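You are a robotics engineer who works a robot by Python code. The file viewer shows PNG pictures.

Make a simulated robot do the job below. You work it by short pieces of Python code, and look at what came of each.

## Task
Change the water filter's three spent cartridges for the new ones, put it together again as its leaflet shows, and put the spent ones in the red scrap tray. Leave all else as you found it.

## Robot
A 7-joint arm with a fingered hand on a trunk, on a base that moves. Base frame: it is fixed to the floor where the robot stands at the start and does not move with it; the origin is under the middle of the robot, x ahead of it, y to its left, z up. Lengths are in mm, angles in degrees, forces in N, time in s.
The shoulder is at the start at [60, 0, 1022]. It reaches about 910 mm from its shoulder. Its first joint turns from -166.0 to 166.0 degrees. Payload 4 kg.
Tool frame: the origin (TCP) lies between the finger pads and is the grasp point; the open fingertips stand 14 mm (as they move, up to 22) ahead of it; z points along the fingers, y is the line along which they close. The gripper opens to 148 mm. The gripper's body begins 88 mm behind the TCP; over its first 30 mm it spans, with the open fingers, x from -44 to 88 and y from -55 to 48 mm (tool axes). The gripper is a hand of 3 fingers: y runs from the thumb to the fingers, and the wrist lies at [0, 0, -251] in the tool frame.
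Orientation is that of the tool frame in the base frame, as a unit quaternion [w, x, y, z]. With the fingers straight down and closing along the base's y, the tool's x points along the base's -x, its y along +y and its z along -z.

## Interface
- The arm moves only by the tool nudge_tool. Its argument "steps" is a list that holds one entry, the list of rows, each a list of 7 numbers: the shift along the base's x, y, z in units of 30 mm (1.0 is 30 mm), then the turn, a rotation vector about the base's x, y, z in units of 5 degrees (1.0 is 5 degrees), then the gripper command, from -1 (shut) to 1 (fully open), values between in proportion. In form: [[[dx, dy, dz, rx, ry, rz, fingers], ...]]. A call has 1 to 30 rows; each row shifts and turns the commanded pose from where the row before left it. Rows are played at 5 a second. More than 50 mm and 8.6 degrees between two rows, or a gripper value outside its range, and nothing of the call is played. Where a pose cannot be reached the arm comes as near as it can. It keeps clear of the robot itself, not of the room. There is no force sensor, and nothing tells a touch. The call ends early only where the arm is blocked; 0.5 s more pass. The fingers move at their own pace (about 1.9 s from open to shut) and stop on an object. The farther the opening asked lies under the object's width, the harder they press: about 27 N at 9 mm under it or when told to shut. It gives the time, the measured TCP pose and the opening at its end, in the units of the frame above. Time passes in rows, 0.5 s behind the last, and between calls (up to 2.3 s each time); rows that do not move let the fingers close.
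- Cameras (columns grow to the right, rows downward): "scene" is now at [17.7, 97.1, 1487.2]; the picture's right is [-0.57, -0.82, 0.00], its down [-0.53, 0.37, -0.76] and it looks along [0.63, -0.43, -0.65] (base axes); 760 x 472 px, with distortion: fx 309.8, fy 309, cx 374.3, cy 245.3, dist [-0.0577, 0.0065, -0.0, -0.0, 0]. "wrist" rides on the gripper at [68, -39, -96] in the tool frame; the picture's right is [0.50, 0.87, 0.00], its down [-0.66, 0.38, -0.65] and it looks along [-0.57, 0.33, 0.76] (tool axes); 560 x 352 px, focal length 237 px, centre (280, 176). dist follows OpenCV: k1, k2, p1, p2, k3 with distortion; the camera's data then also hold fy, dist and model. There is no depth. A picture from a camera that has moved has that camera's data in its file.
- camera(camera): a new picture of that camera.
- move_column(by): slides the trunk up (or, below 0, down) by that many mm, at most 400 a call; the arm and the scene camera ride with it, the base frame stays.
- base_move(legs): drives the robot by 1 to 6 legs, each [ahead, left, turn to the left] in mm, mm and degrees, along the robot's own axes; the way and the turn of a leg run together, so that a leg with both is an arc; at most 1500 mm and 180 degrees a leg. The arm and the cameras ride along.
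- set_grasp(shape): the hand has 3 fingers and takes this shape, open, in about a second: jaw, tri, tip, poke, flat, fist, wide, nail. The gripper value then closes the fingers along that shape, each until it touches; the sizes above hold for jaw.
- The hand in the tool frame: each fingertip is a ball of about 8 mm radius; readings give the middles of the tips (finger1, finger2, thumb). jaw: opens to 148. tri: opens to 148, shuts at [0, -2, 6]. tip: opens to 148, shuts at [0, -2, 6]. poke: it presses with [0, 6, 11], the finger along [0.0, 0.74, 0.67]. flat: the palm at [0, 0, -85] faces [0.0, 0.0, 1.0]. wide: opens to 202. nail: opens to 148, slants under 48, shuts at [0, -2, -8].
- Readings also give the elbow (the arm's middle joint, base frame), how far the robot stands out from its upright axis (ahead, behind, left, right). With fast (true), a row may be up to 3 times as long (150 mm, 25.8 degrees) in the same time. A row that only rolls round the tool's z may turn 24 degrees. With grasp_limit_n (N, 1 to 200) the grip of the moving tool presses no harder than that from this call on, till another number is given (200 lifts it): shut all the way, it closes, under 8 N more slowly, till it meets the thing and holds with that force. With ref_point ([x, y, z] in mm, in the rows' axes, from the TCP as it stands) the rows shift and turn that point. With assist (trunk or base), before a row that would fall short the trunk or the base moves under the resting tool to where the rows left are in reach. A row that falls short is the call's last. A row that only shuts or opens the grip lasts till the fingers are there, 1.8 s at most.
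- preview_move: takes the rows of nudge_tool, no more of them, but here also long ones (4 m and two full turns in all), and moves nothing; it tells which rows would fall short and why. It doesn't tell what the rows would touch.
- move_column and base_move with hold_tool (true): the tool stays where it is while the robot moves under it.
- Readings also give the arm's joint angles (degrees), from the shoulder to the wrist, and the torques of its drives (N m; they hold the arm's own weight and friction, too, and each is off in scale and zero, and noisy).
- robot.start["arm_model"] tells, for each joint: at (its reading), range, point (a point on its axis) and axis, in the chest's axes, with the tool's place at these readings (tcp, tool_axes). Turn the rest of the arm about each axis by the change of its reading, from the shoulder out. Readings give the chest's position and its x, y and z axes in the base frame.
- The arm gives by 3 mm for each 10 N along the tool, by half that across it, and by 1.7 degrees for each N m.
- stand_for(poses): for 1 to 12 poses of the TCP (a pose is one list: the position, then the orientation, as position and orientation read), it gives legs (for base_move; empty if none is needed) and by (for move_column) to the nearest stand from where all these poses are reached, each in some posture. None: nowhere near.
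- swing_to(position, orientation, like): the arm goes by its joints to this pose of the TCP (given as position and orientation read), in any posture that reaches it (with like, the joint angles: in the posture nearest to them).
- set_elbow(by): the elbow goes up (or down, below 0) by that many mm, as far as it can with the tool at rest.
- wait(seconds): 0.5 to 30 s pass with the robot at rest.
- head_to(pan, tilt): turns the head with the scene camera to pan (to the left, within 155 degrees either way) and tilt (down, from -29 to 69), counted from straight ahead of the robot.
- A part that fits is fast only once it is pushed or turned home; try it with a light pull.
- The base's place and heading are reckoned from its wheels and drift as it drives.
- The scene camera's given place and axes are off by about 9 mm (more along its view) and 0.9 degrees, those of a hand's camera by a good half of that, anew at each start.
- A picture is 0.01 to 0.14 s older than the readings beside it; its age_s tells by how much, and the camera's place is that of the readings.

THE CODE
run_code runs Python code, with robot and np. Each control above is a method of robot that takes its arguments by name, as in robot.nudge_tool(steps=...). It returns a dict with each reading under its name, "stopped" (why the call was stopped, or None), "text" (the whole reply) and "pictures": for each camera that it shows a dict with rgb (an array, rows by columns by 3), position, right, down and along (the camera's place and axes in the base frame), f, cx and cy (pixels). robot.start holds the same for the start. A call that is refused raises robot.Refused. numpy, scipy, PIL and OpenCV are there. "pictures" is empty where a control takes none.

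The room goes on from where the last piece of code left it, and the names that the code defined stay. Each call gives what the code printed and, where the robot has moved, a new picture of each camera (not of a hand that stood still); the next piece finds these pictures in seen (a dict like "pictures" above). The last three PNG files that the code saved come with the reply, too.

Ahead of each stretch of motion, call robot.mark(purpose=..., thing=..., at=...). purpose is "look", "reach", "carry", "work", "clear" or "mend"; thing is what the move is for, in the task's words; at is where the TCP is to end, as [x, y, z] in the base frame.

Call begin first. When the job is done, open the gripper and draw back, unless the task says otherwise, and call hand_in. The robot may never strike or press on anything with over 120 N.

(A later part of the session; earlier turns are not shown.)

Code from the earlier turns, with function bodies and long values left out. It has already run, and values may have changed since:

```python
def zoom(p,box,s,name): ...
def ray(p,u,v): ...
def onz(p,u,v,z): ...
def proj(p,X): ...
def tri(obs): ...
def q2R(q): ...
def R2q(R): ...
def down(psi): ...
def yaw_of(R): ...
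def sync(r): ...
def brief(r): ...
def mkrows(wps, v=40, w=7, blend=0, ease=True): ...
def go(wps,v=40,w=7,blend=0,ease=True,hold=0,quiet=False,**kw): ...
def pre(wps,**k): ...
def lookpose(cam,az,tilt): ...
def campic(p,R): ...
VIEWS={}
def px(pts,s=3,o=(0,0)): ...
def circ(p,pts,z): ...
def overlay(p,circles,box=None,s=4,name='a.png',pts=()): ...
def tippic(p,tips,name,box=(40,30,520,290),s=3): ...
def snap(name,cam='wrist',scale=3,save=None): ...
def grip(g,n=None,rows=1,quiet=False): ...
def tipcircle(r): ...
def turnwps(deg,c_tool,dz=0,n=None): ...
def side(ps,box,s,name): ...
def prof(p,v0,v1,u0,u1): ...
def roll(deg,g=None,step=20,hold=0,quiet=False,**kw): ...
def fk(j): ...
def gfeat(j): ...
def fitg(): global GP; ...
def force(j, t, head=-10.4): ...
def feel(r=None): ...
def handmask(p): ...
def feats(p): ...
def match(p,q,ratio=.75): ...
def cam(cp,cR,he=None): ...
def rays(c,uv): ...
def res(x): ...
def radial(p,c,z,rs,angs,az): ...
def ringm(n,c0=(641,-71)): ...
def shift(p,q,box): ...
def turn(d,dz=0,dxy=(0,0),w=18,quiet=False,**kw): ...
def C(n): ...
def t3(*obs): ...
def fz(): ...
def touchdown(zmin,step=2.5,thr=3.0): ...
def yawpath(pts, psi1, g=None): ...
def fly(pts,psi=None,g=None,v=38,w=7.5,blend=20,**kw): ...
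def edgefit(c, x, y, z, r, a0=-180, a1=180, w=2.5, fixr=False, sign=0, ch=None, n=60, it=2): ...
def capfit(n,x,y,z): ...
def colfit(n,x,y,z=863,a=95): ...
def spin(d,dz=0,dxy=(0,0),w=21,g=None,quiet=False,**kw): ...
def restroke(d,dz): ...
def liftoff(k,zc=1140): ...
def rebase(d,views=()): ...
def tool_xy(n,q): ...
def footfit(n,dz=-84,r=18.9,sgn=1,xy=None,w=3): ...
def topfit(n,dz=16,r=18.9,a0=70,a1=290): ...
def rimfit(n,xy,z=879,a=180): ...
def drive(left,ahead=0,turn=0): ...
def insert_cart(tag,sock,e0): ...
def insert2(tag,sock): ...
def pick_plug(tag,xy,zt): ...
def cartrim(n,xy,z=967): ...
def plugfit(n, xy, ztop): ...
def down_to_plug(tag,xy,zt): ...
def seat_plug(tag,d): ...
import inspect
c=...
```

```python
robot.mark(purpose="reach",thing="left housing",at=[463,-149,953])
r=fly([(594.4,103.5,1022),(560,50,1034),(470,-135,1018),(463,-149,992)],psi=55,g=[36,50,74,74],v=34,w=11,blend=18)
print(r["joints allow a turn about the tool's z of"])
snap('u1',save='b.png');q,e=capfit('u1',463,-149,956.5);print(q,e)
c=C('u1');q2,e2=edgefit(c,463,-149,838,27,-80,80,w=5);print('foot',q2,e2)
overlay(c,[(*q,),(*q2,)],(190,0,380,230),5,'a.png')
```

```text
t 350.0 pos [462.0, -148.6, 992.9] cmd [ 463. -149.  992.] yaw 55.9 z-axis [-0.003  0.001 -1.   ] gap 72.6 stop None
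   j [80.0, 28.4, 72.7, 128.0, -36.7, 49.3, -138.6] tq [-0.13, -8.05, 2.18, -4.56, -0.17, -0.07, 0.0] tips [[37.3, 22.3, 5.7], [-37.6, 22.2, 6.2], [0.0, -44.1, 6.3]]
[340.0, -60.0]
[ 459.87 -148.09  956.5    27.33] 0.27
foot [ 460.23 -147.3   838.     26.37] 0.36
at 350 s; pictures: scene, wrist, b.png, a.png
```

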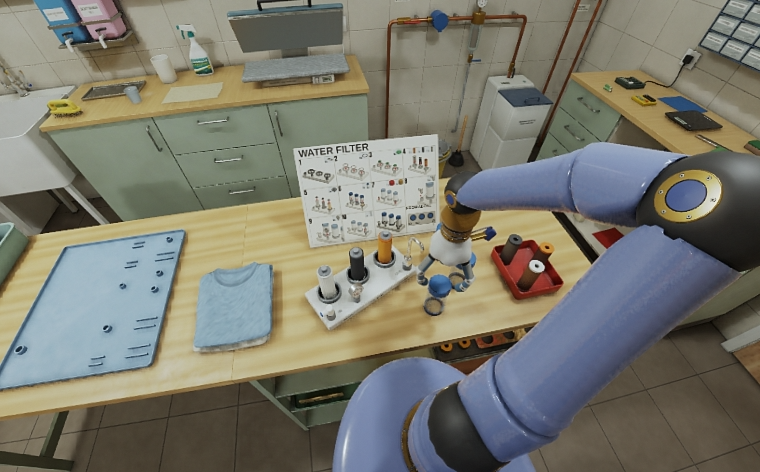

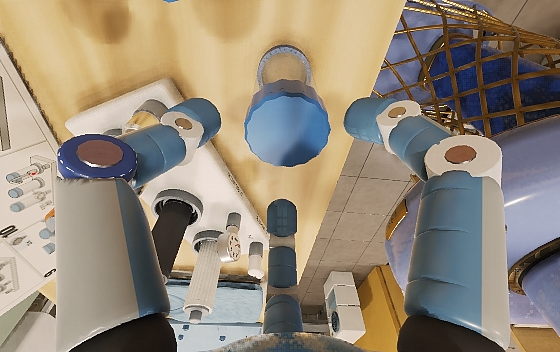

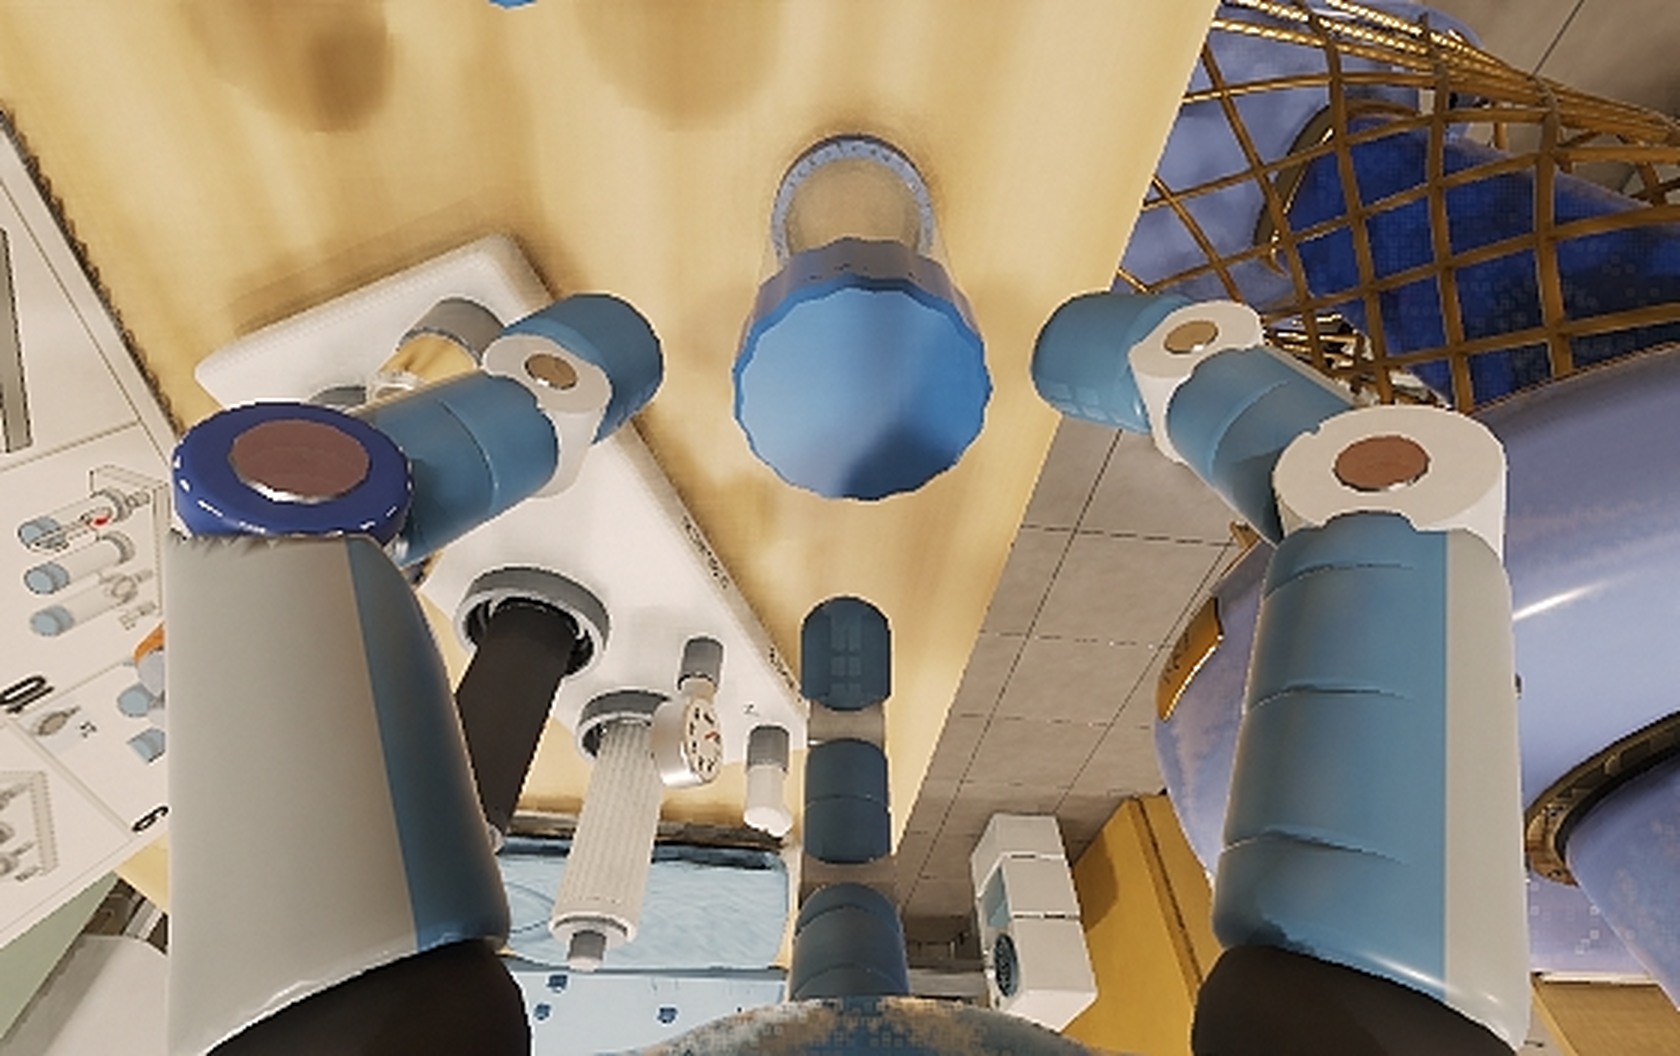

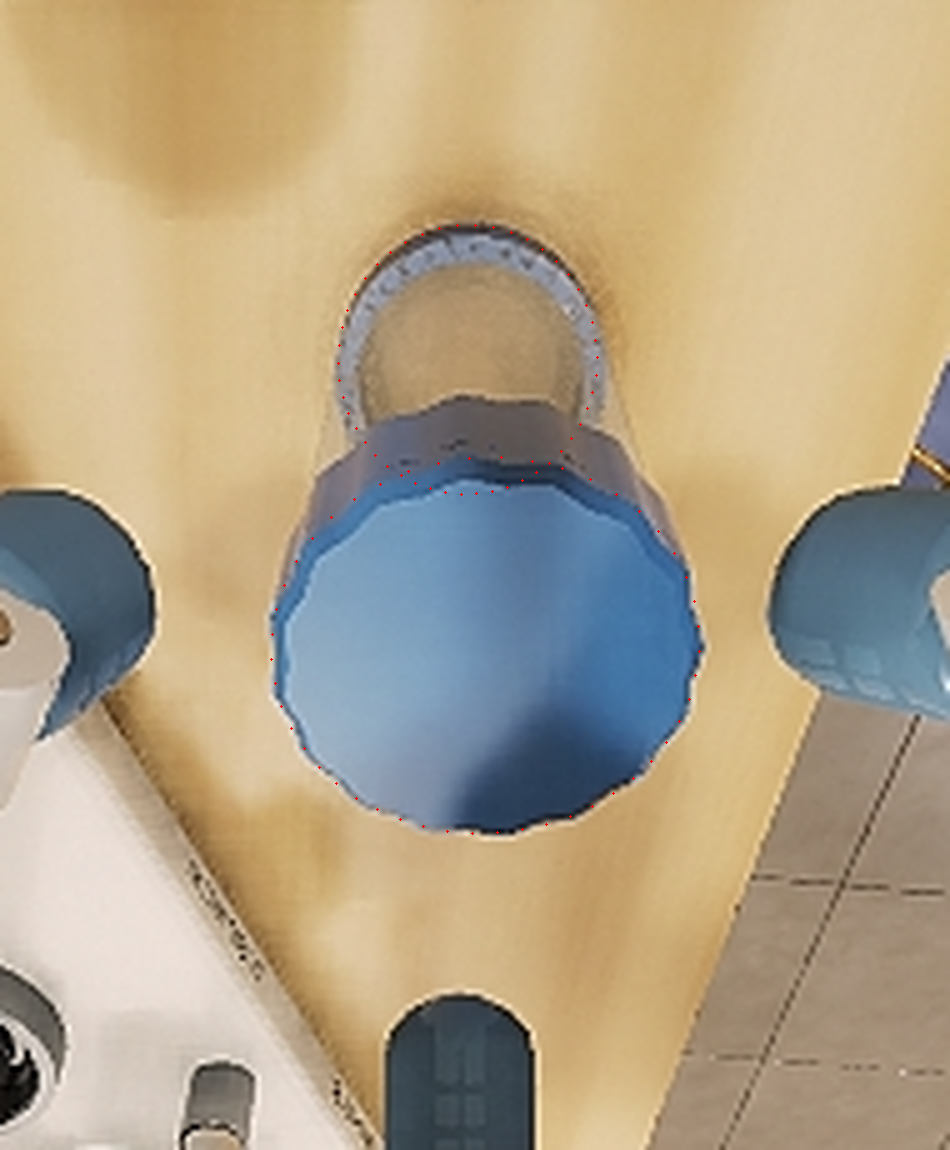

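```python
r=go([([460,-147.2,975],None,72),([460,-147.2,952.5],None,68)],v=10);feel();snap('u2')
q,e=capfit('u2',460,-147.2,956.5);print(q,e,tool_xy('u2',q))
for k in ('l6','m6','h2'):
    p=VIEWS[k]['cp'];q,e=capfit(k,*p[:2],p[2]+4);print(k,q,e,tool_xy(k,q),VIEWS[k]['tips'])
side([VIEWS['l6'],VIEWS['u2']],(170,0,400,260),3.5,'a.png')
```

```text
t 351.5 pos [458.8, -146.6, 951.6] cmd [ 460.  -147.2  952.5] yaw 55.9 z-axis [-0.003  0.001 -1.   ] gap 68.8 stop None
   j [73.4, 31.7, 64.5, 130.7, -43.5, 43.5, -133.0] tq [0.03, -9.4, 2.2, -3.8, -0.08, -0.05, 0.02] tips [[35.9, 20.7, 4.9], [-36.0, 20.9, 6.1], [-0.5, -42.3, 5.3]]
   F [-0.3  0.6 -3.4] M [-0.15 -0.15 -0.03] tips (array([-0.1, -0.5]), 41.8)
[ 460.72 -146.66  956.5    27.6 ] 0.25 [-0.9 -0.3]
l6 [ 590.02  110.92 1129.     27.33] 0.23 [ 1.7 -0.2] [[29.2, 17.5, 4.5], [-27.0, 15.8, 5.4], [-0.3, -31.8, 5.5]]
m6 [ 616.06   20.32 1129.     27.78] 0.29 [0.1 0.1] [[28.7, 16.4, 4.8], [-26.1, 15.5, 5.1], [0.5, -33.4, 4.2]]
h2 [ 642.88  -69.88 1152.9    26.87] 0.28 [1.4 0.4] [[29.1, 17.8, 5.3], [-27.6, 16.1, 5.3], [0.1, -32.0, 5.3]]
at 352 s; pictures: scene, wrist, a.png
```

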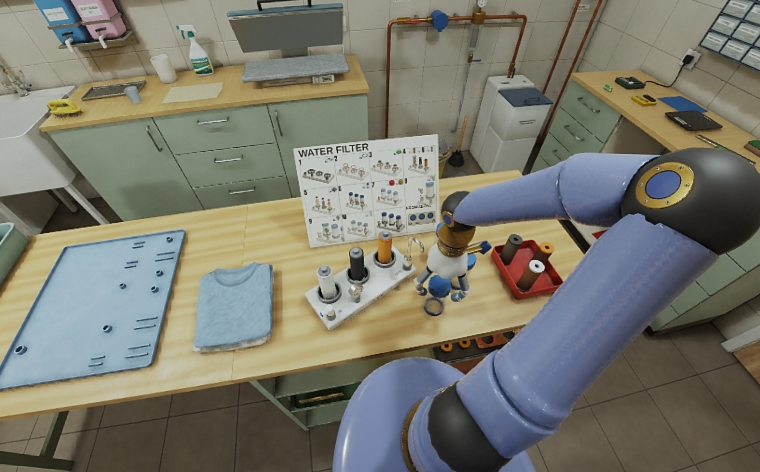

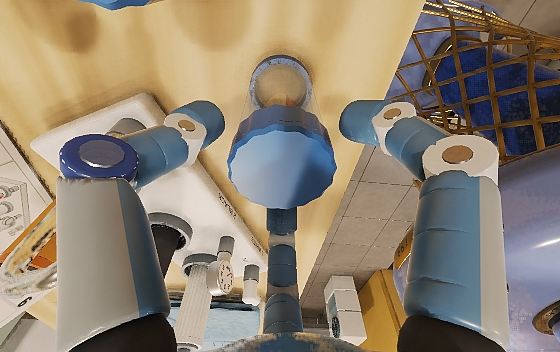

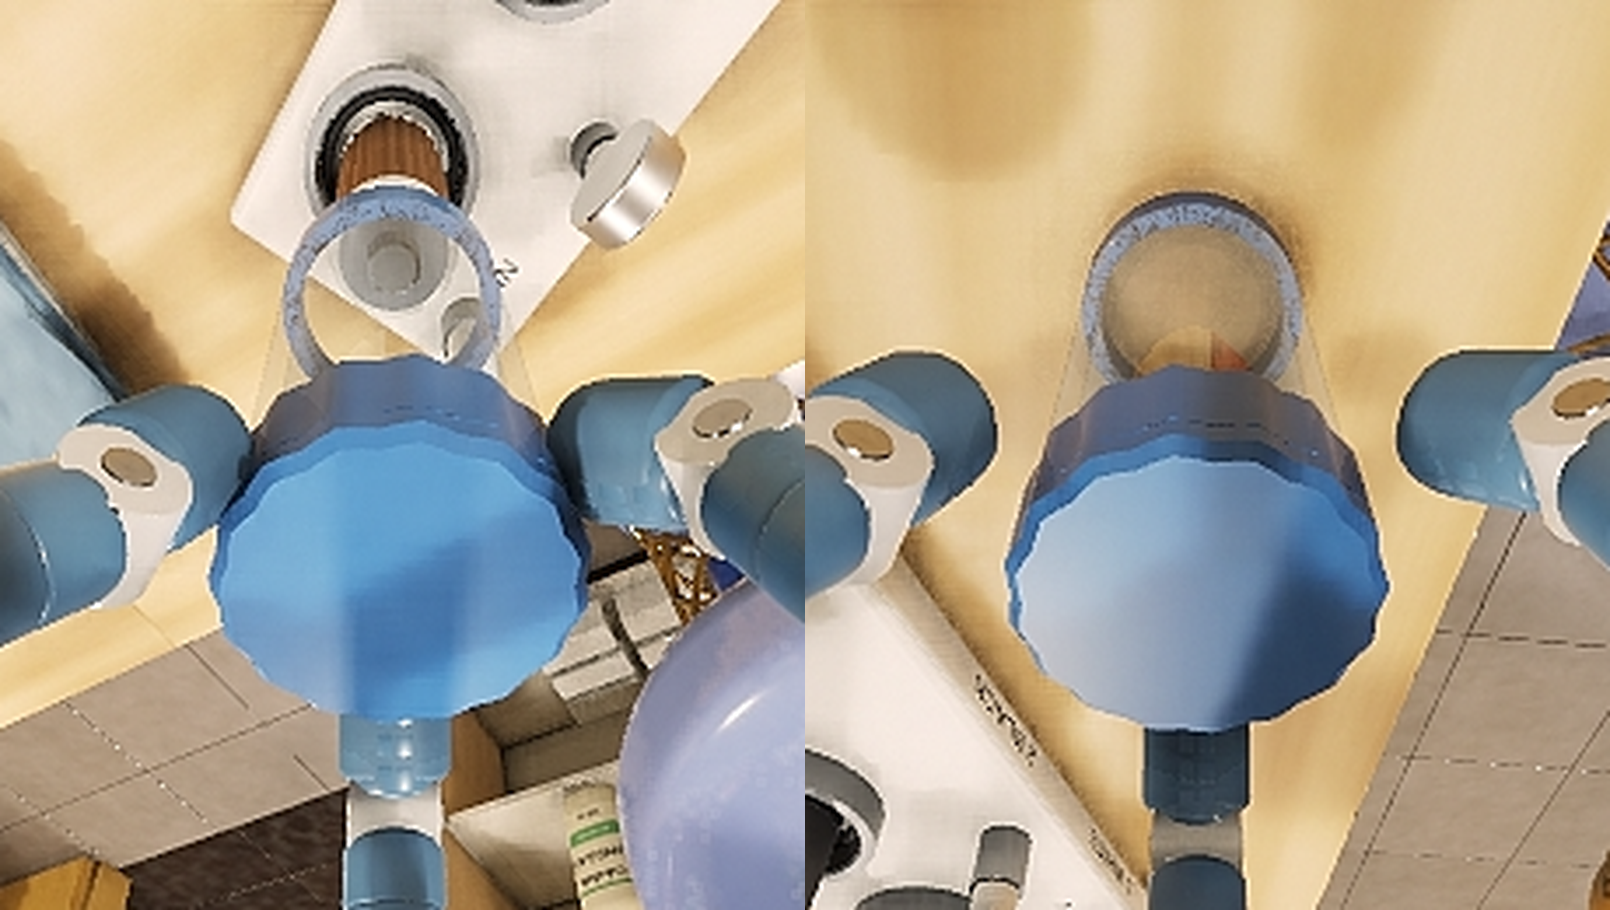

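```python
grip(0,27);feel();snap('u3')
robot.mark(purpose="carry",thing="left housing",at=[594,104.5,993])
r=fly([(460,-147.2,1000),(480,-105,1095),(560,50,1128),(593.5,104.3,1120)],psi=108,v=34,w=7.5,blend=25)
print(r["joints allow a turn about the tool's z of"]);feel()
snap('u4');side([VIEWS['l6'],VIEWS['u4']],(220,0,350,140),6,'a.png')
```

```text
t 353.2 pos [458.7, -146.9, 951.5] cmd [ 460.  -147.2  952.5] yaw 55.9 z-axis [-0.003  0.001 -1.   ] gap 52.8 stop None
   j [73.4, 31.7, 64.5, 130.7, -43.6, 43.4, -133.0] tq [-0.33, -9.19, 2.27, -4.3, -0.07, 0.04, 0.0] tips [[28.1, 15.9, 4.3], [-28.1, 16.3, 5.0], [0.3, -31.9, 4.2]]
   F [ 0.5  0.4 -2.7] M [-0.09  0.11 -0.01] tips (array([-0.1,  0.3]), 32.2)
t 356.5 pos [591.4, 103.9, 1116.9] cmd [ 593.5  104.3 1120. ] yaw 109.0 z-axis [-0.001 -0.004 -1.   ] gap 52.8 stop None
   j [31.3, 35.6, 76.8, 95.8, -35.7, 77.7, -156.6] tq [0.14, -10.8, 3.08, -5.75, -0.22, 0.04, 0.03] tips [[27.4, 17.1, 5.2], [-29.6, 16.8, 3.8], [0.3, -31.9, 4.2]]
[360.0, -40.0]
   F [ 0.6 -0.4 -0.6] M [-0.01  0.03 -0.04] tips (array([-1. ,  0.8]), 32.7)
at 356 s; pictures: scene, wrist, a.png
```

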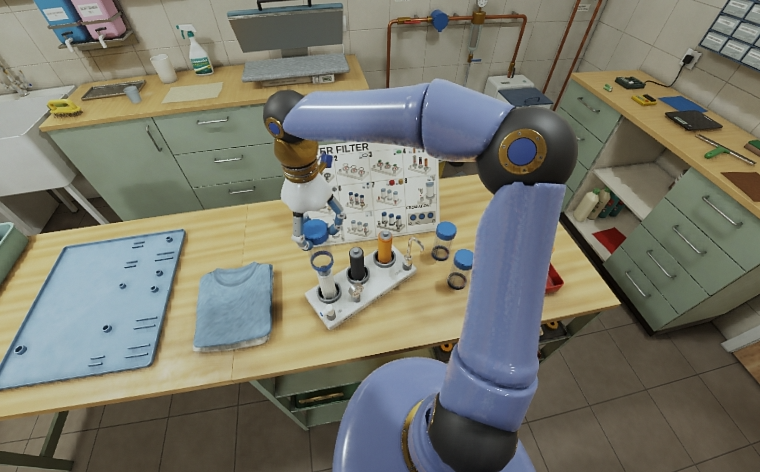

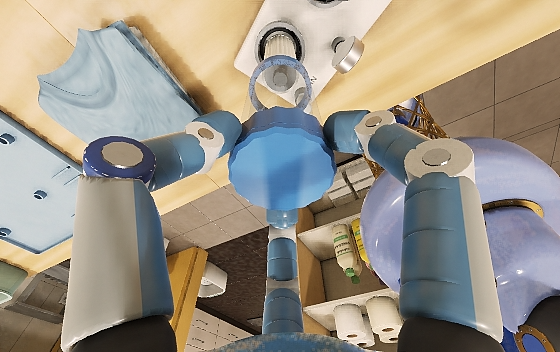

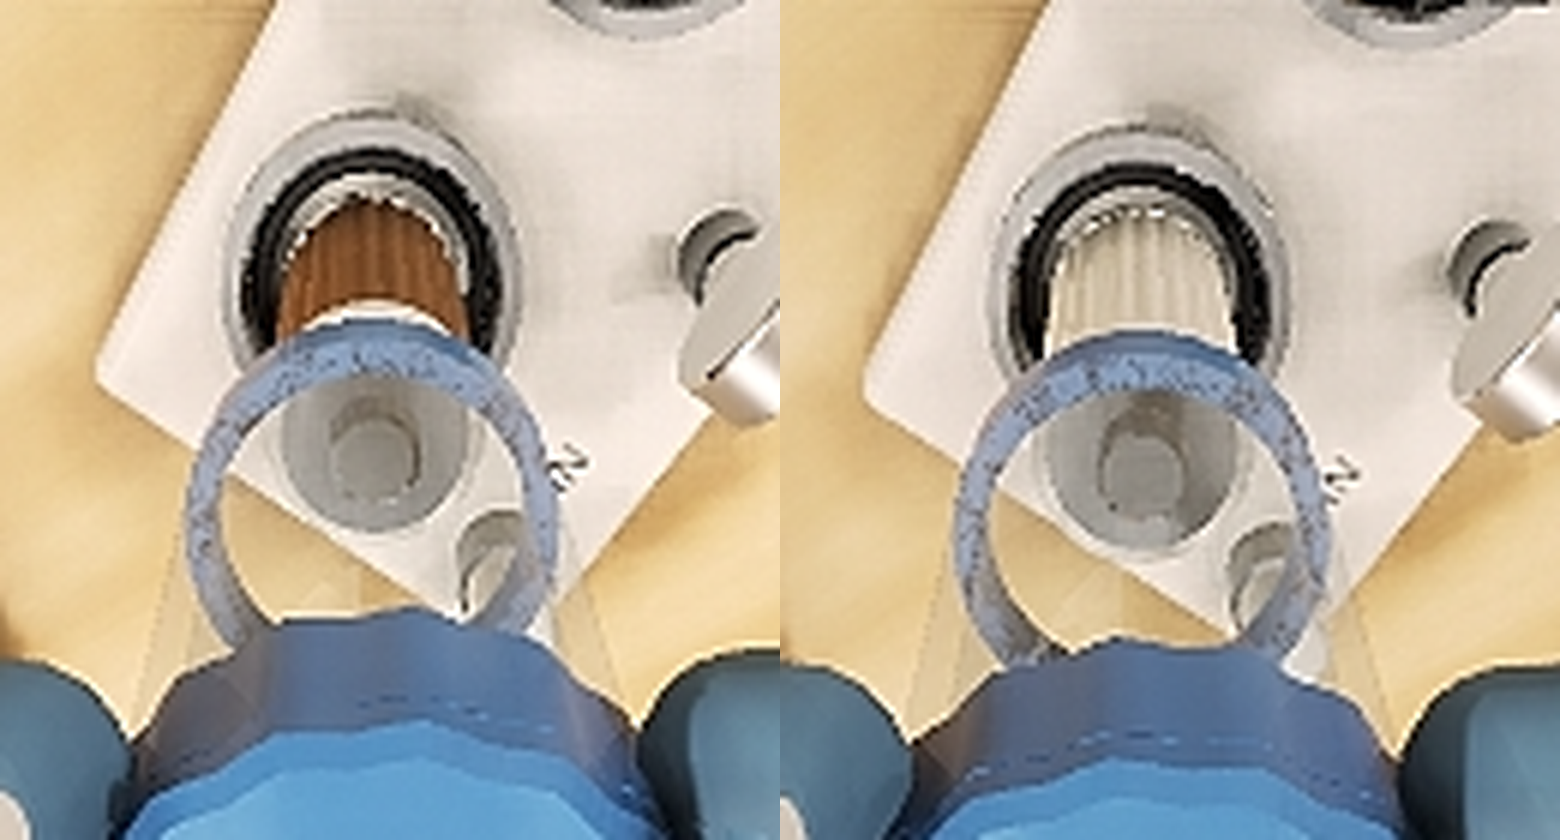

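```python
def hfit(k,sock):
    c=C(k);p=VIEWS[k]['cp']
    ring,e1=edgefit(c,*p[:2],p[2]-107,27,-110,110,w=2.5,ch=[1,0,-1],n=80)
    inner,e4=edgefit(c,*ring[:2],p[2]-107,22.5,-120,120,w=2.5,ch=[-1,0,1],n=80)
    col,e2=rimfit(k,sock,879.5,100)
    print(k,p,'ring',ring,e1,'inner',inner,e4,'collar',col,e2,' collar-inner',(col-inner)[:2].round(1),'tool',tool_xy(k,inner),tool_xy(k,col))
    return ring,inner,col
for k,s in (('l6',(589.3,112.5)),('m6',(616.2,20.4)),('h2',(643,-71)),('u4',(594,104.8))):
    ring,inner,col=hfit(k,s)
overlay(C('u4'),[tuple(ring),tuple(inner),tuple(col),(*col[:2],967,19,(0,255,0)),(*col[:2],981,7,(0,255,0))],(230,10,335,125),9,'a.png')
```

```text
l6 [ 589.3  112.5 1125. ] ring [ 590.74  110.31 1018.     26.82] 0.51 inner [ 589.24  111.14 1018.     21.98] 0.31 collar [587.06 111.29 879.5   28.68] 0.21  collar-inner [-2.2  0.2] tool [1.3 0.5] [0.4 2.5]
m6 [ 616.2   20.4 1125. ] ring [ 616.32   20.16 1018.     27.  ] 0.43 inner [ 615.58   21.34 1018.     22.9 ] 0.17 collar [615.87  19.73 879.5   28.2 ] 0.2  collar-inner [ 0.3 -1.6] tool [-1.   0.5] [0.6 0.4]
h2 [ 643.2  -71.3 1148.9] ring [ 643.02  -69.8  1041.9    27.02] 0.54 inner [ 643.57  -70.44 1041.9    21.91] 0.29 collar [645.84 -70.75 879.5   28.5 ] 0.2  collar-inner [ 2.3 -0.3] tool [0.6 0.7] [-0.7  2.6]
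u4 [ 593.5  104.3 1120. ] ring [ 594.17  104.56 1013.     27.25] 0.4 inner [ 593.79  105.27 1013.     21.55] 0.38 collar [591.67 106.34 879.5   28.62] 0.21  collar-inner [-2.1  1.1] tool [-0.8 -0.6] [-2.5  1.1]
at 356 s; pictures: a.png
```

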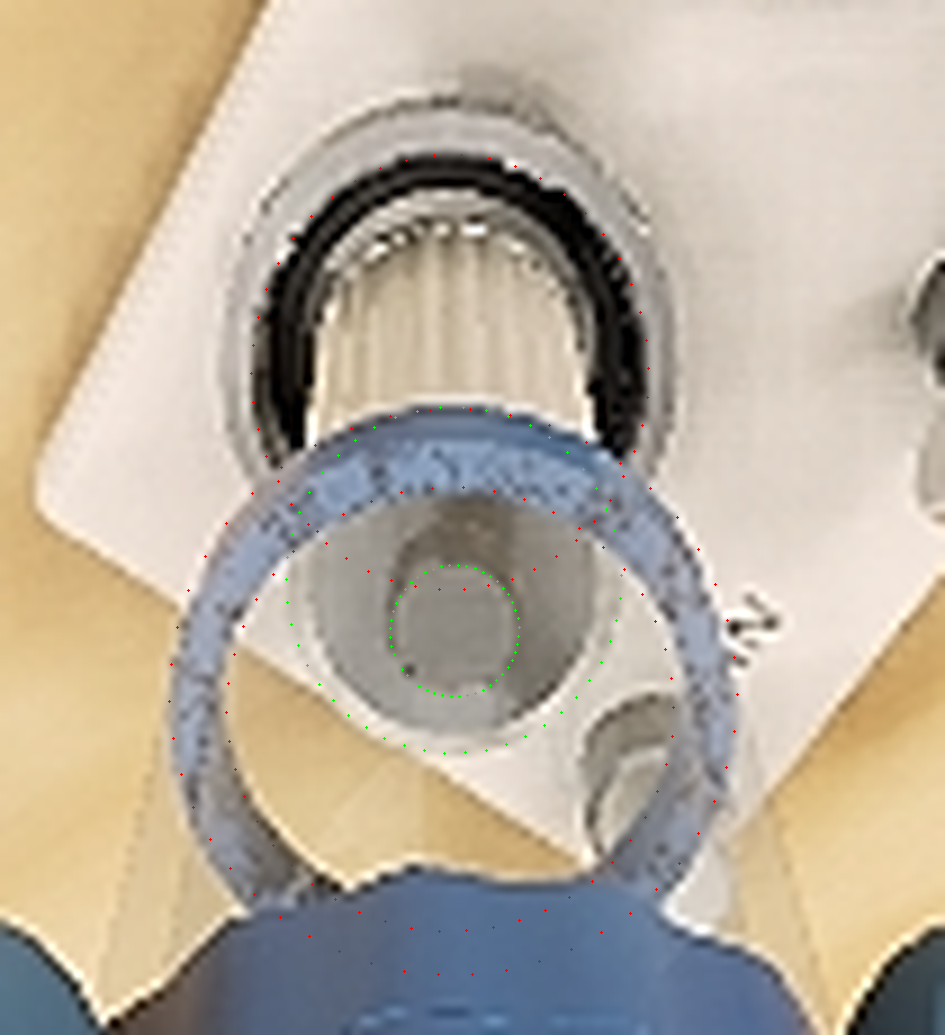

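```python
r=go([([592.6,104.8,1100],None,None),([592.6,104.8,1075],None,None)],v=10);f,m=feel()
if f[2]>-4:
    r=go([([592.6,104.8,1004],None,None)],v=14);f,m=feel()
snap('u5');hfit('u5',(594,104.8));side([VIEWS['l5'],VIEWS['u5']],(230,20,335,125),8,'a.png')
```

```text
t 358.2 pos [590.8, 105.2, 1071.0] cmd [ 592.6  104.8 1075. ] yaw 108.8 z-axis [ 0.002 -0.004 -1.   ] gap 52.8 stop None
   j [29.7, 38.1, 73.5, 100.8, -38.8, 71.4, -153.9] tq [0.23, -11.84, 3.38, -5.25, -0.06, -0.07, 0.01] tips [[27.4, 17.1, 5.2], [-29.6, 16.8, 3.8], [0.3, -31.9, 4.2]]
   F [-0.3 -0.3 -0.6] M [ 0.12 -0.15 -0.03] tips (array([-1. ,  0.8]), 32.7)
t 360.3 pos [592.0, 105.2, 1002.0] cmd [ 592.6  104.8 1004. ] yaw 108.8 z-axis [ 0.002 -0.004 -1.   ] gap 52.1 stop None
   j [26.3, 42.7, 67.0, 105.9, -44.8, 62.9, -149.9] tq [-0.67, -12.09, 3.3, -5.18, -0.13, 0.04, 0.04] tips [[27.8, 15.8, 5.4], [-28.2, 16.5, 4.7], [0.3, -31.9, 4.2]]
   F [ 1.   0.9 -1.8] M [-0.24  0.15 -0.05] tips (array([-0.4,  0.3]), 32.2)
u5 [ 592.6  104.8 1004. ] ring [593.53 104.75 897.    27.26] 0.3 inner [590.59 107.14 897.    23.77] 0.21 collar [589.91 107.67 879.5   31.13] 0.5  collar-inner [-0.7  0.5] tool [-2.8  1.2] [-3.6  1.7]
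at 360 s; pictures: scene, wrist, a.png
```

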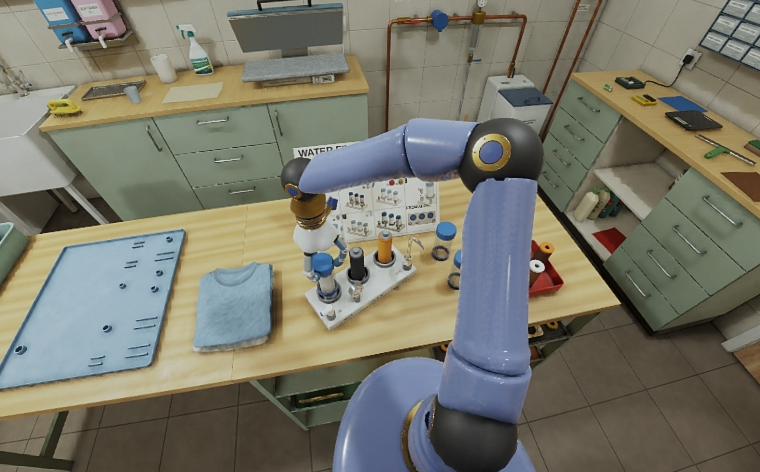

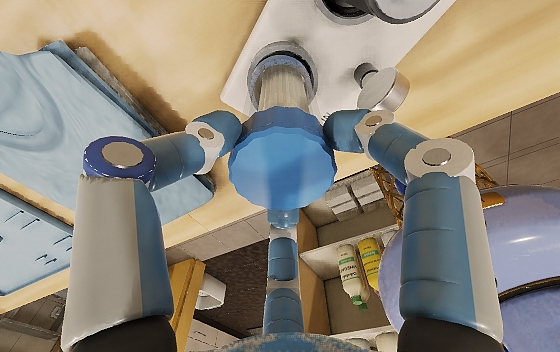

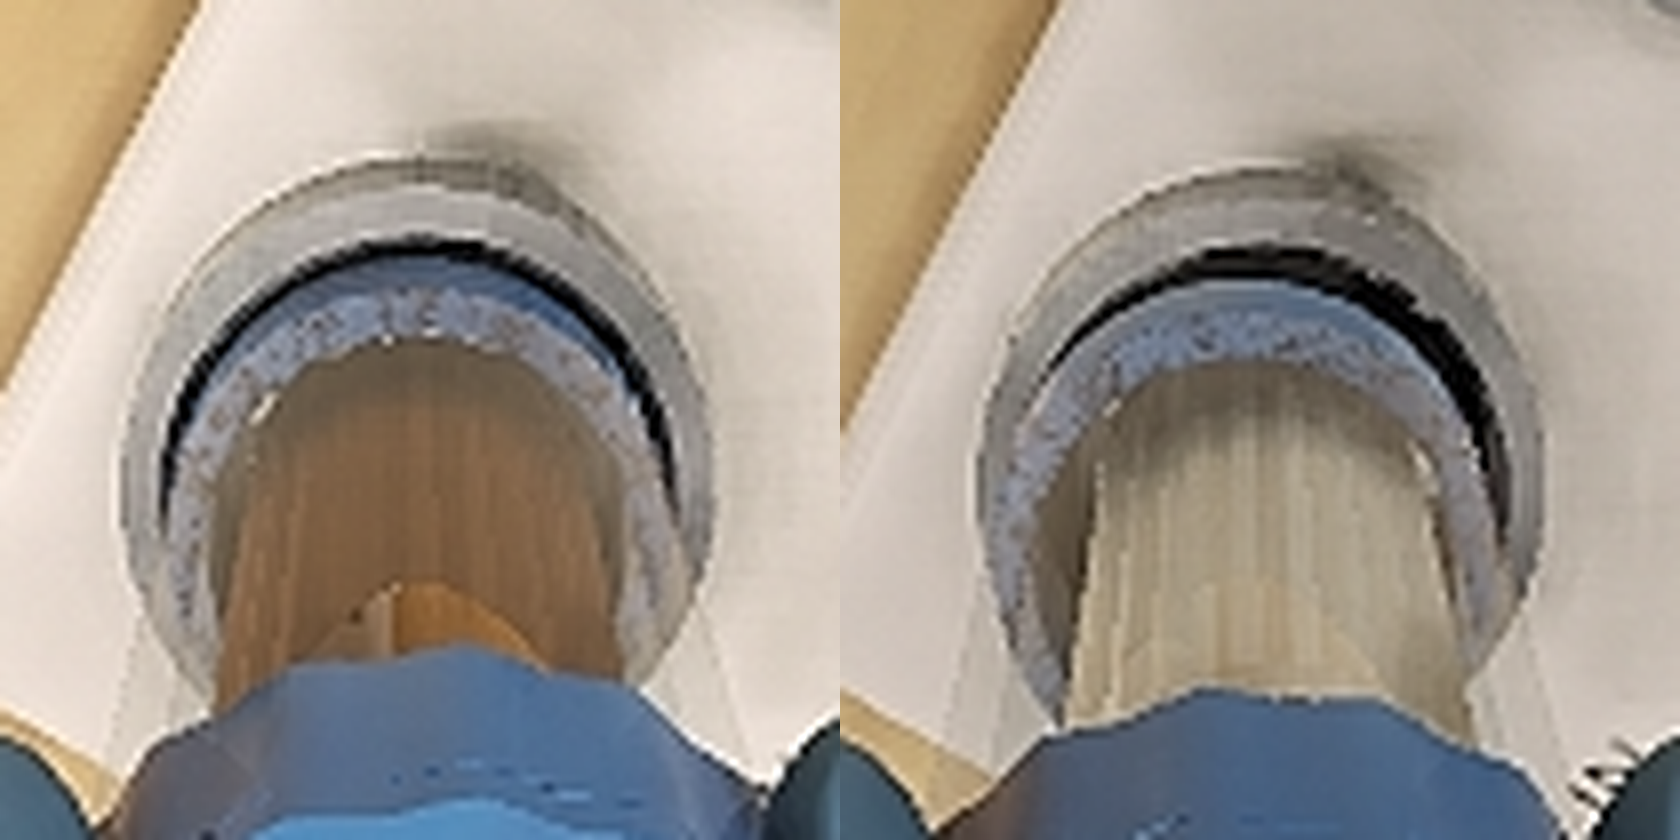

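```python
r=go([([591.8,103.9,1001],None,None),([591.8,103.9,994.5],None,None)],v=3.5,ease=False);f,m=feel()
if f[2]>-5: print(touchdown(987,step=2,thr=2.5))
feel();snap('u6');ringm('u6',(592,105));side([VIEWS['l5'],VIEWS['u6']],(230,20,335,125),8,'a.png')
```

```text
t 361.1 pos [592.4, 104.6, 993.2] cmd [591.8 103.9 994.5] yaw 108.8 z-axis [ 0.002 -0.004 -1.   ] gap 52.1 stop None
   j [25.9, 43.4, 66.1, 106.4, -45.6, 61.9, -149.4] tq [-0.3, -12.63, 3.44, -4.92, -0.11, -0.05, -0.02] tips [[27.8, 15.8, 5.4], [-28.2, 16.5, 4.7], [0.3, -31.9, 4.2]]
   F [ 0.4  0.4 -1.4] M [-0.05 -0.01  0.  ] tips (array([-0.4,  0.3]), 32.2)
  z 992.5 [591.9, 104.9, 991.9] [ 0.2  0.5 -2. ]
  z 990.5 [591.7, 103.5, 988.5] [ 1.5  0.9 -1.8]
  z 988.5 [591.7, 103.4, 988.2] [ 0.4  1.3 -6.3]
True
   F [ 0.4  1.3 -6.3] M [-0.12 -0.27 -0.06] tips (array([-0.2,  0.4]), 32.3)
u6 outer 32.4  ring from 7.45 to 11.65 tcp [591.7 103.4 988.2] [591.8 103.9 988.5]
at 363 s; pictures: scene, wrist, a.png
```

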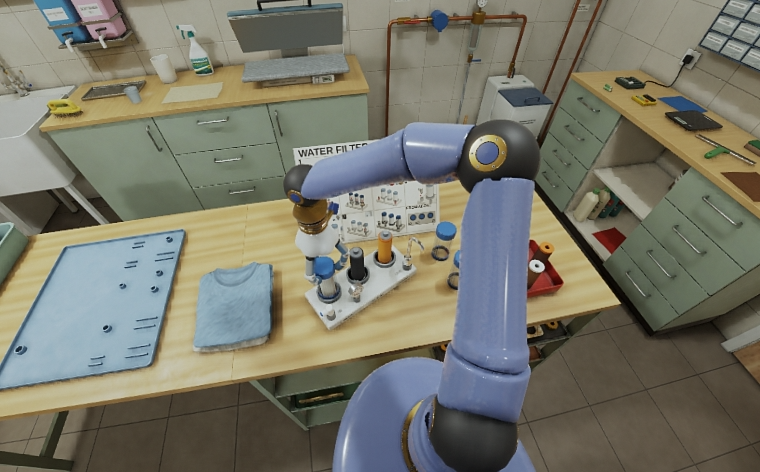

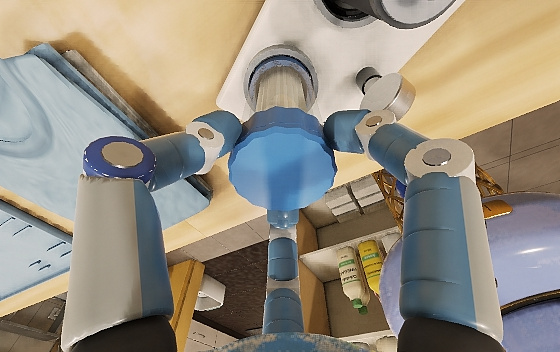

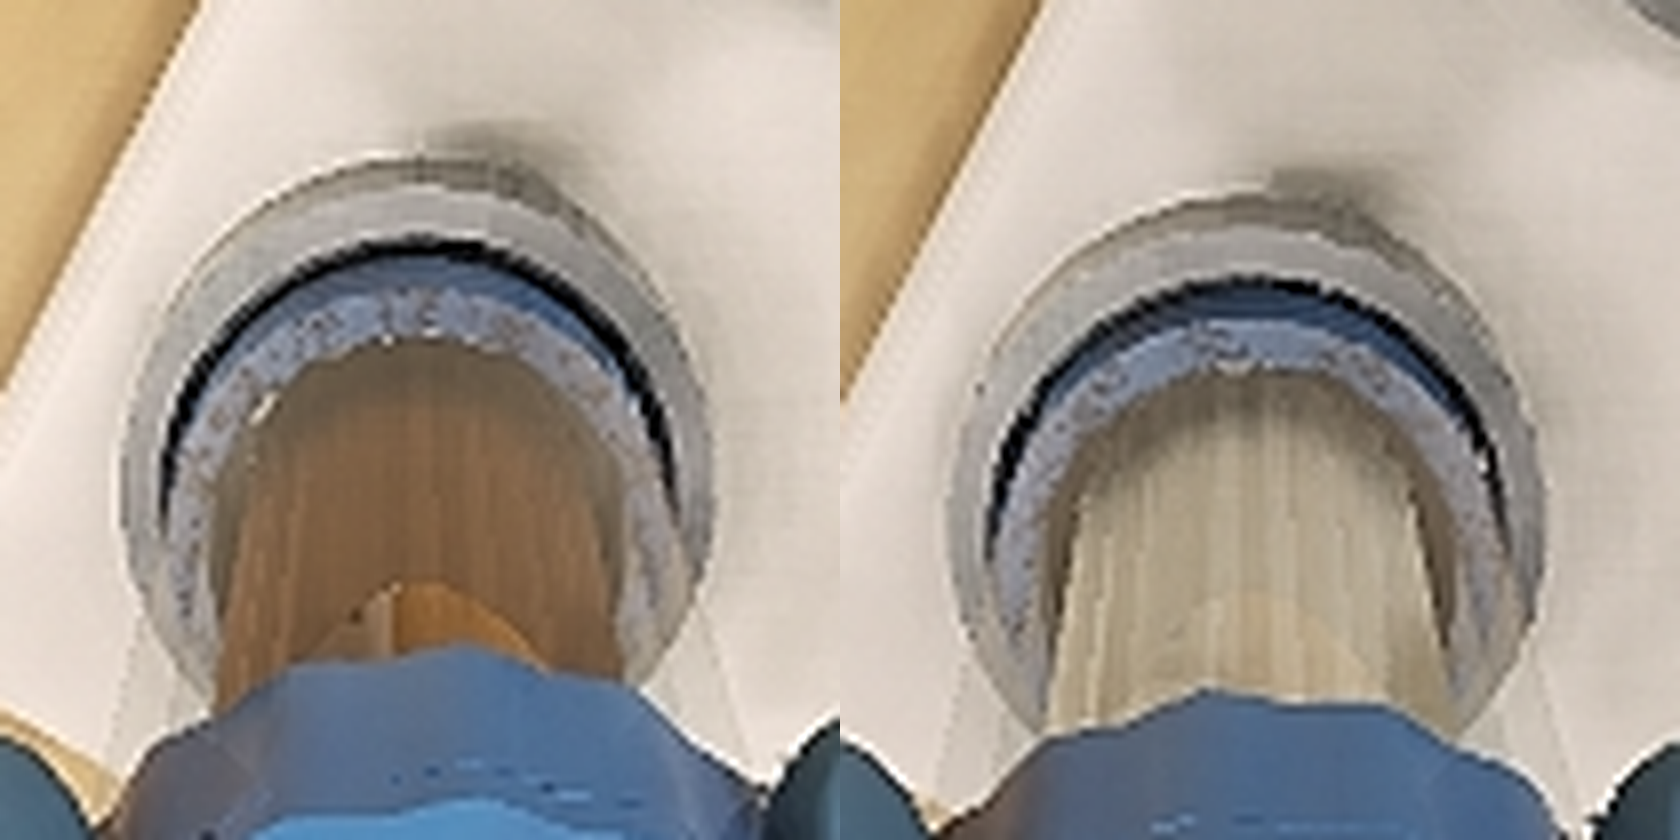

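```python
robot.mark(purpose="work",thing="left housing",at=[591.8,103.9,981])
r=spin(-140,-0.6,w=20);f,m=feel();snap('u7');ringm('u7',(592,105))
if abs(m[2])<0.2 and np.linalg.norm(f[:2])<7:
    r=spin(-225,-1.5,w=21);f,m=feel();snap('u8');ringm('u8',(592,105))
    side([VIEWS['u6'],VIEWS['u7'],VIEWS['u8']],(230,20,335,125),6,'a.png')
```

```text
t 364.9 pos [589.9, 103.5, 989.0] cmd [591.8 103.9 987.9] yaw -31.6 z-axis [ 0.  0. -1.] gap 52.7 stop None
   j [4.5, 28.7, 33.0, 107.1, -20.0, 50.0, -29.1] tq [1.72, -11.92, 0.04, -5.04, -0.99, 0.02, 0.06] tips [[28.0, 16.3, 5.1], [-28.2, 16.5, 4.7], [0.3, -31.9, 4.2]]
   F [ 1.2 -2.9 -3.4] M [-0.3  -0.29 -0.06] tips (array([-0.2,  0.4]), 32.3)
u7 outer 32.5  ring from 7.65 to 11.30 tcp [589.9 103.5 989. ] [591.8 103.9 987.9]
t 367.7 pos [590.3, 102.1, 987.4] cmd [591.8 103.9 986.4] yaw 103.4 z-axis [ 0.003 -0.002 -1.   ] gap 52.9 stop None
   j [-36.9, 26.4, -19.0, 107.2, 11.2, 48.0, 169.6] tq [-0.82, -11.4, -0.89, -4.62, -0.04, 0.31, 0.02] tips [[27.6, 16.9, 4.8], [-28.7, 16.3, 5.5], [0.3, -31.9, 4.2]]
   F [-0.9  0.1 -2.5] M [-0.1   0.04 -0.04] tips (array([-0.4,  0.5]), 32.4)
u8 outer 32.4  ring from 7.45 to 11.10 tcp [590.3 102.1 987.4] [591.8 103.9 986.4]
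at 368 s; pictures: scene, wrist, a.png
```

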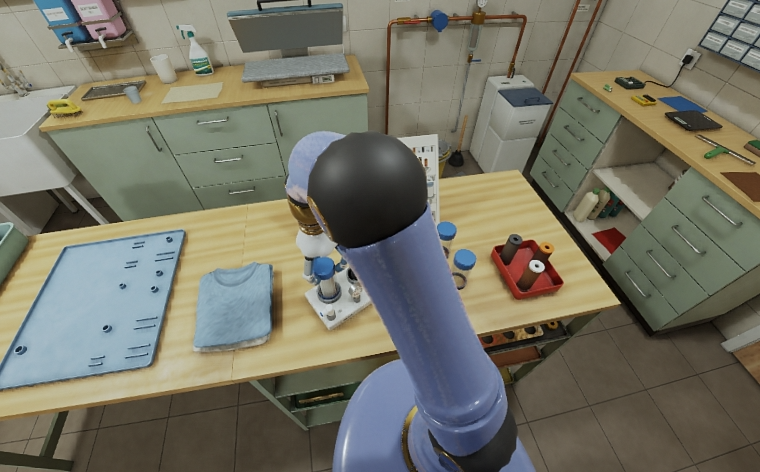

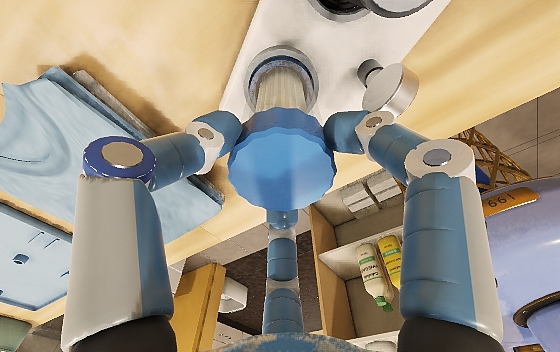

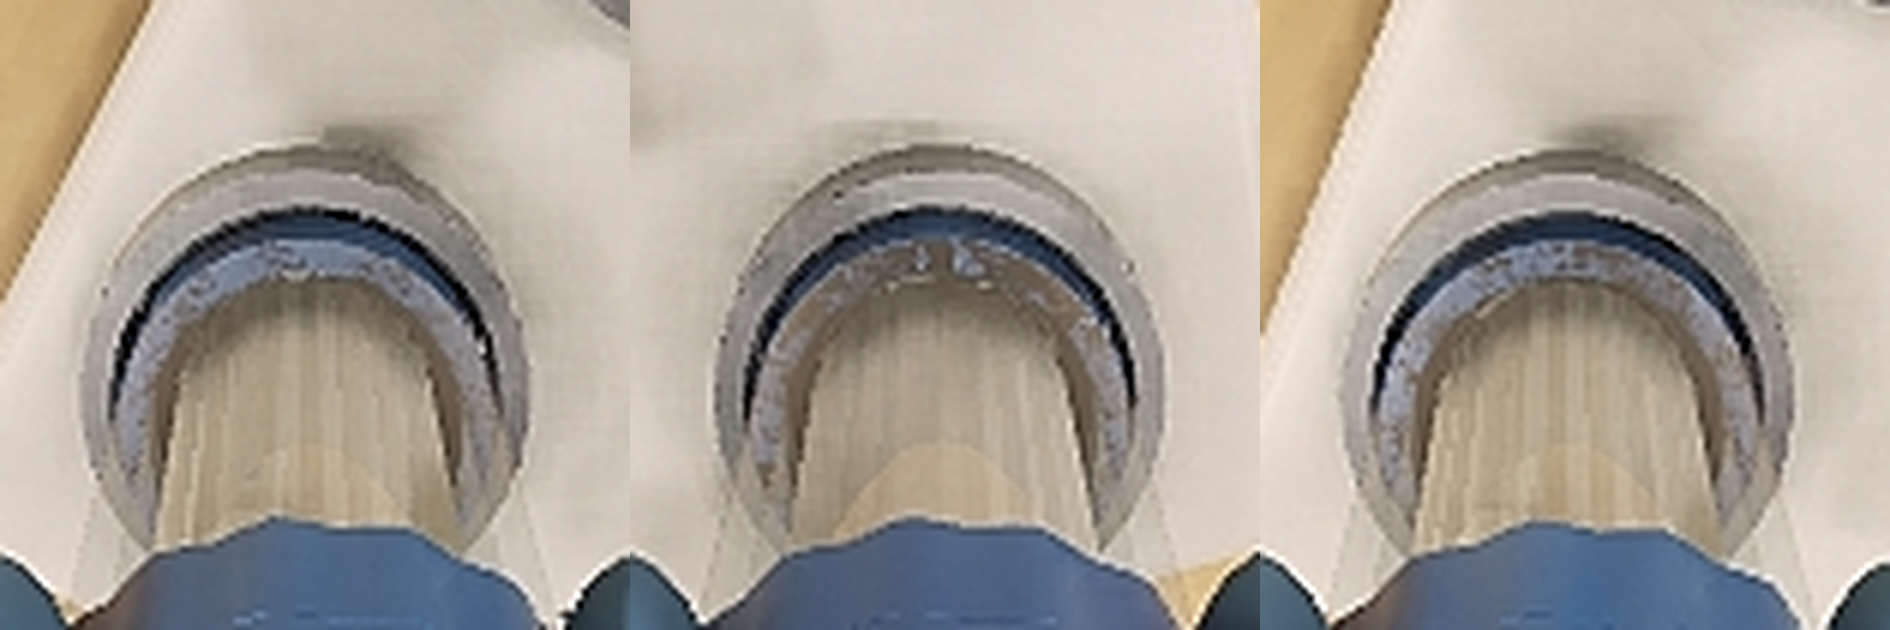

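```python
def rehold(d=365,dz=0):
    grip(66,quiet=True);spin(d,dz,w=23.5,quiet=True);grip(0,27,quiet=True)
rehold();feel()
r=spin(-365,-2.4,w=21);f,m=feel();snap('u9');ringm('u9',(592,105))
side([VIEWS['u8'],VIEWS['u9'],VIEWS['l2']],(230,20,335,125),6,'a.png');ringm('l2',(589,112.5))
```

```text
F [-3.6 -1.6  3.4] M [0.14 0.06 0.05] tips (array([-1.6,  0.8]), 32.9)
t 378.8 pos [592.4, 104.3, 983.9] cmd [591.8 103.9 984. ] yaw 103.2 z-axis [ 0.005 -0.004 -1.   ] gap 51.0 stop None
   j [-38.3, 27.0, -20.6, 107.5, 12.2, 47.5, 169.1] tq [-2.29, -15.29, -0.43, -5.65, 0.61, 1.01, 0.02] tips [[27.5, 16.3, 5.7], [-28.3, 16.8, 4.8], [-1.5, -32.1, 4.1]]
   F [-4.4  2.   6.5] M [ 0.2  -0.08 -0.05] tips (array([-0.5,  0.2]), 32.3)
u9 outer 31.2  ring from 7.70 to 10.85 tcp [592.4 104.3 983.9] [591.8 103.9 984. ]
l2 outer 32.9  ring from 7.55 to 9.95 tcp [591.1 113.3 982.4] [587.2 113.3 984.8]
at 379 s; pictures: scene, wrist, a.png
```

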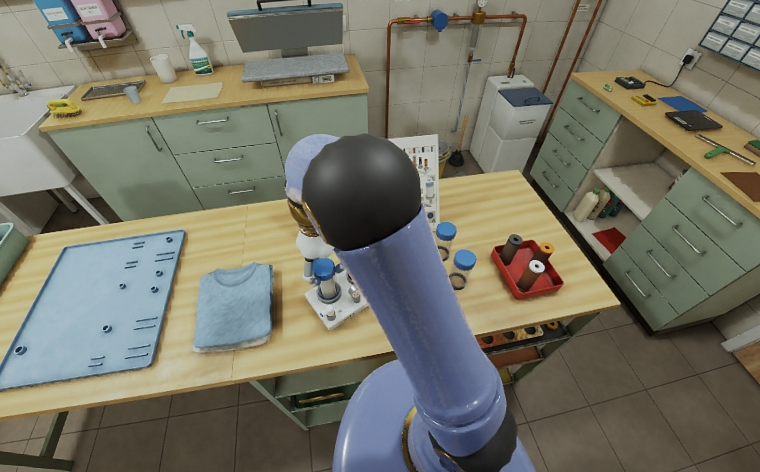

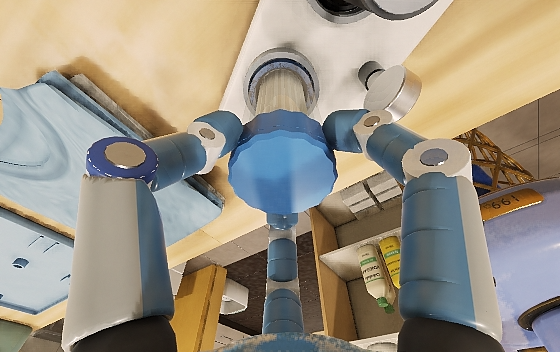

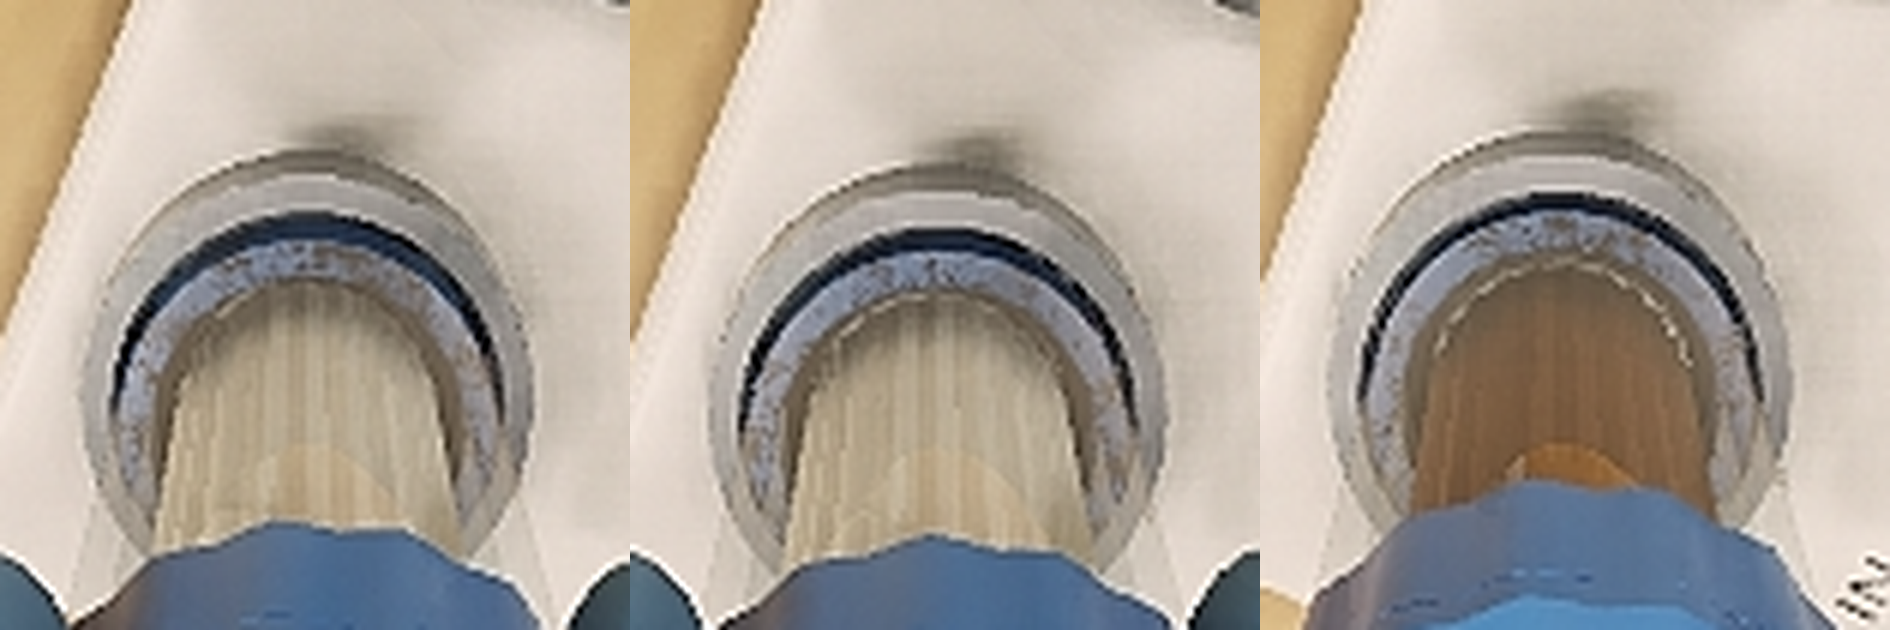

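```python
grip(66,quiet=True);spin(365,0,w=23.5,quiet=True);grip(0,27,quiet=True)
r=spin(-200,-2.8,dxy=(0.6,0),w=21);f,m=feel();tot=930
while abs(m[2])<0.16 and tot<1085:
    r=spin(-20,-0.14,w=20,quiet=True);tot+=20;print(tot,r['joint angles'][6],r['joint torques'][6],end='');f,m=feel()
snap('u10');ringm('u10',(592,105))
side([VIEWS['u9'],VIEWS['u10'],VIEWS['l2']],(230,20,335,125),6,'a.png')
```

```text
t 388.2 pos [590.5, 105.3, 982.3] cmd [592.4 103.9 981.2] yaw -91.8 z-axis [ 0.003  0.006 -1.   ] gap 51.6 stop None
   j [-10.9, 26.4, 13.2, 107.4, -7.6, 46.9, 20.6] tq [0.99, -12.56, -0.74, -5.82, -0.71, -0.15, 0.03] tips [[27.2, 16.3, 5.4], [-28.0, 16.7, 5.1], [-0.1, -32.9, 4.7]]
   F [ 1.7 -2.3 -1.5] M [-0.22 -0.03 -0.04] tips (array([-0.5, -0.5]), 32.4)
950 38.2 0.04   F [ 2.  -2.7 -2.2] M [-0.52  0.   -0.04] tips (array([-0.8, -0.8]), 32.1)
970 57.0 0.05   F [-0.5 -2.3 -1.9] M [-0.23 -0.29 -0.06] tips (array([-1.4, -0.9]), 32.0)
990 74.6 0.01   F [-1.2 -1.8 -2.1] M [ 0.03 -0.25 -0.02] tips (array([-1.4, -0.9]), 32.0)
1010 92.2 0.06   F [-0.2 -0.2 -2.7] M [-0.07 -0.38 -0.08] tips (array([-1.4, -0.9]), 32.0)
1030 109.7 0.06   F [ 0.3  0.5 -0.8] M [-0.16 -0.37 -0.08] tips (array([-1.4, -0.9]), 32.0)
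1050 127.5 0.09   F [ 4.1  1.7 -1.7] M [-0.03 -0.01 -0.11] tips (array([-0.4, -0.4]), 32.5)
1070 144.7 0.22   F [ 3.9  1.  -4.1] M [-0.08 -0.24 -0.24] tips (array([-0.4, -0.5]), 32.4)
u10 outer 33.6  ring from 7.65 to 10.15 tcp [591.1 103.4 981.6] [592.4  103.9  980.22]
at 393 s; pictures: scene, wrist, a.png
```

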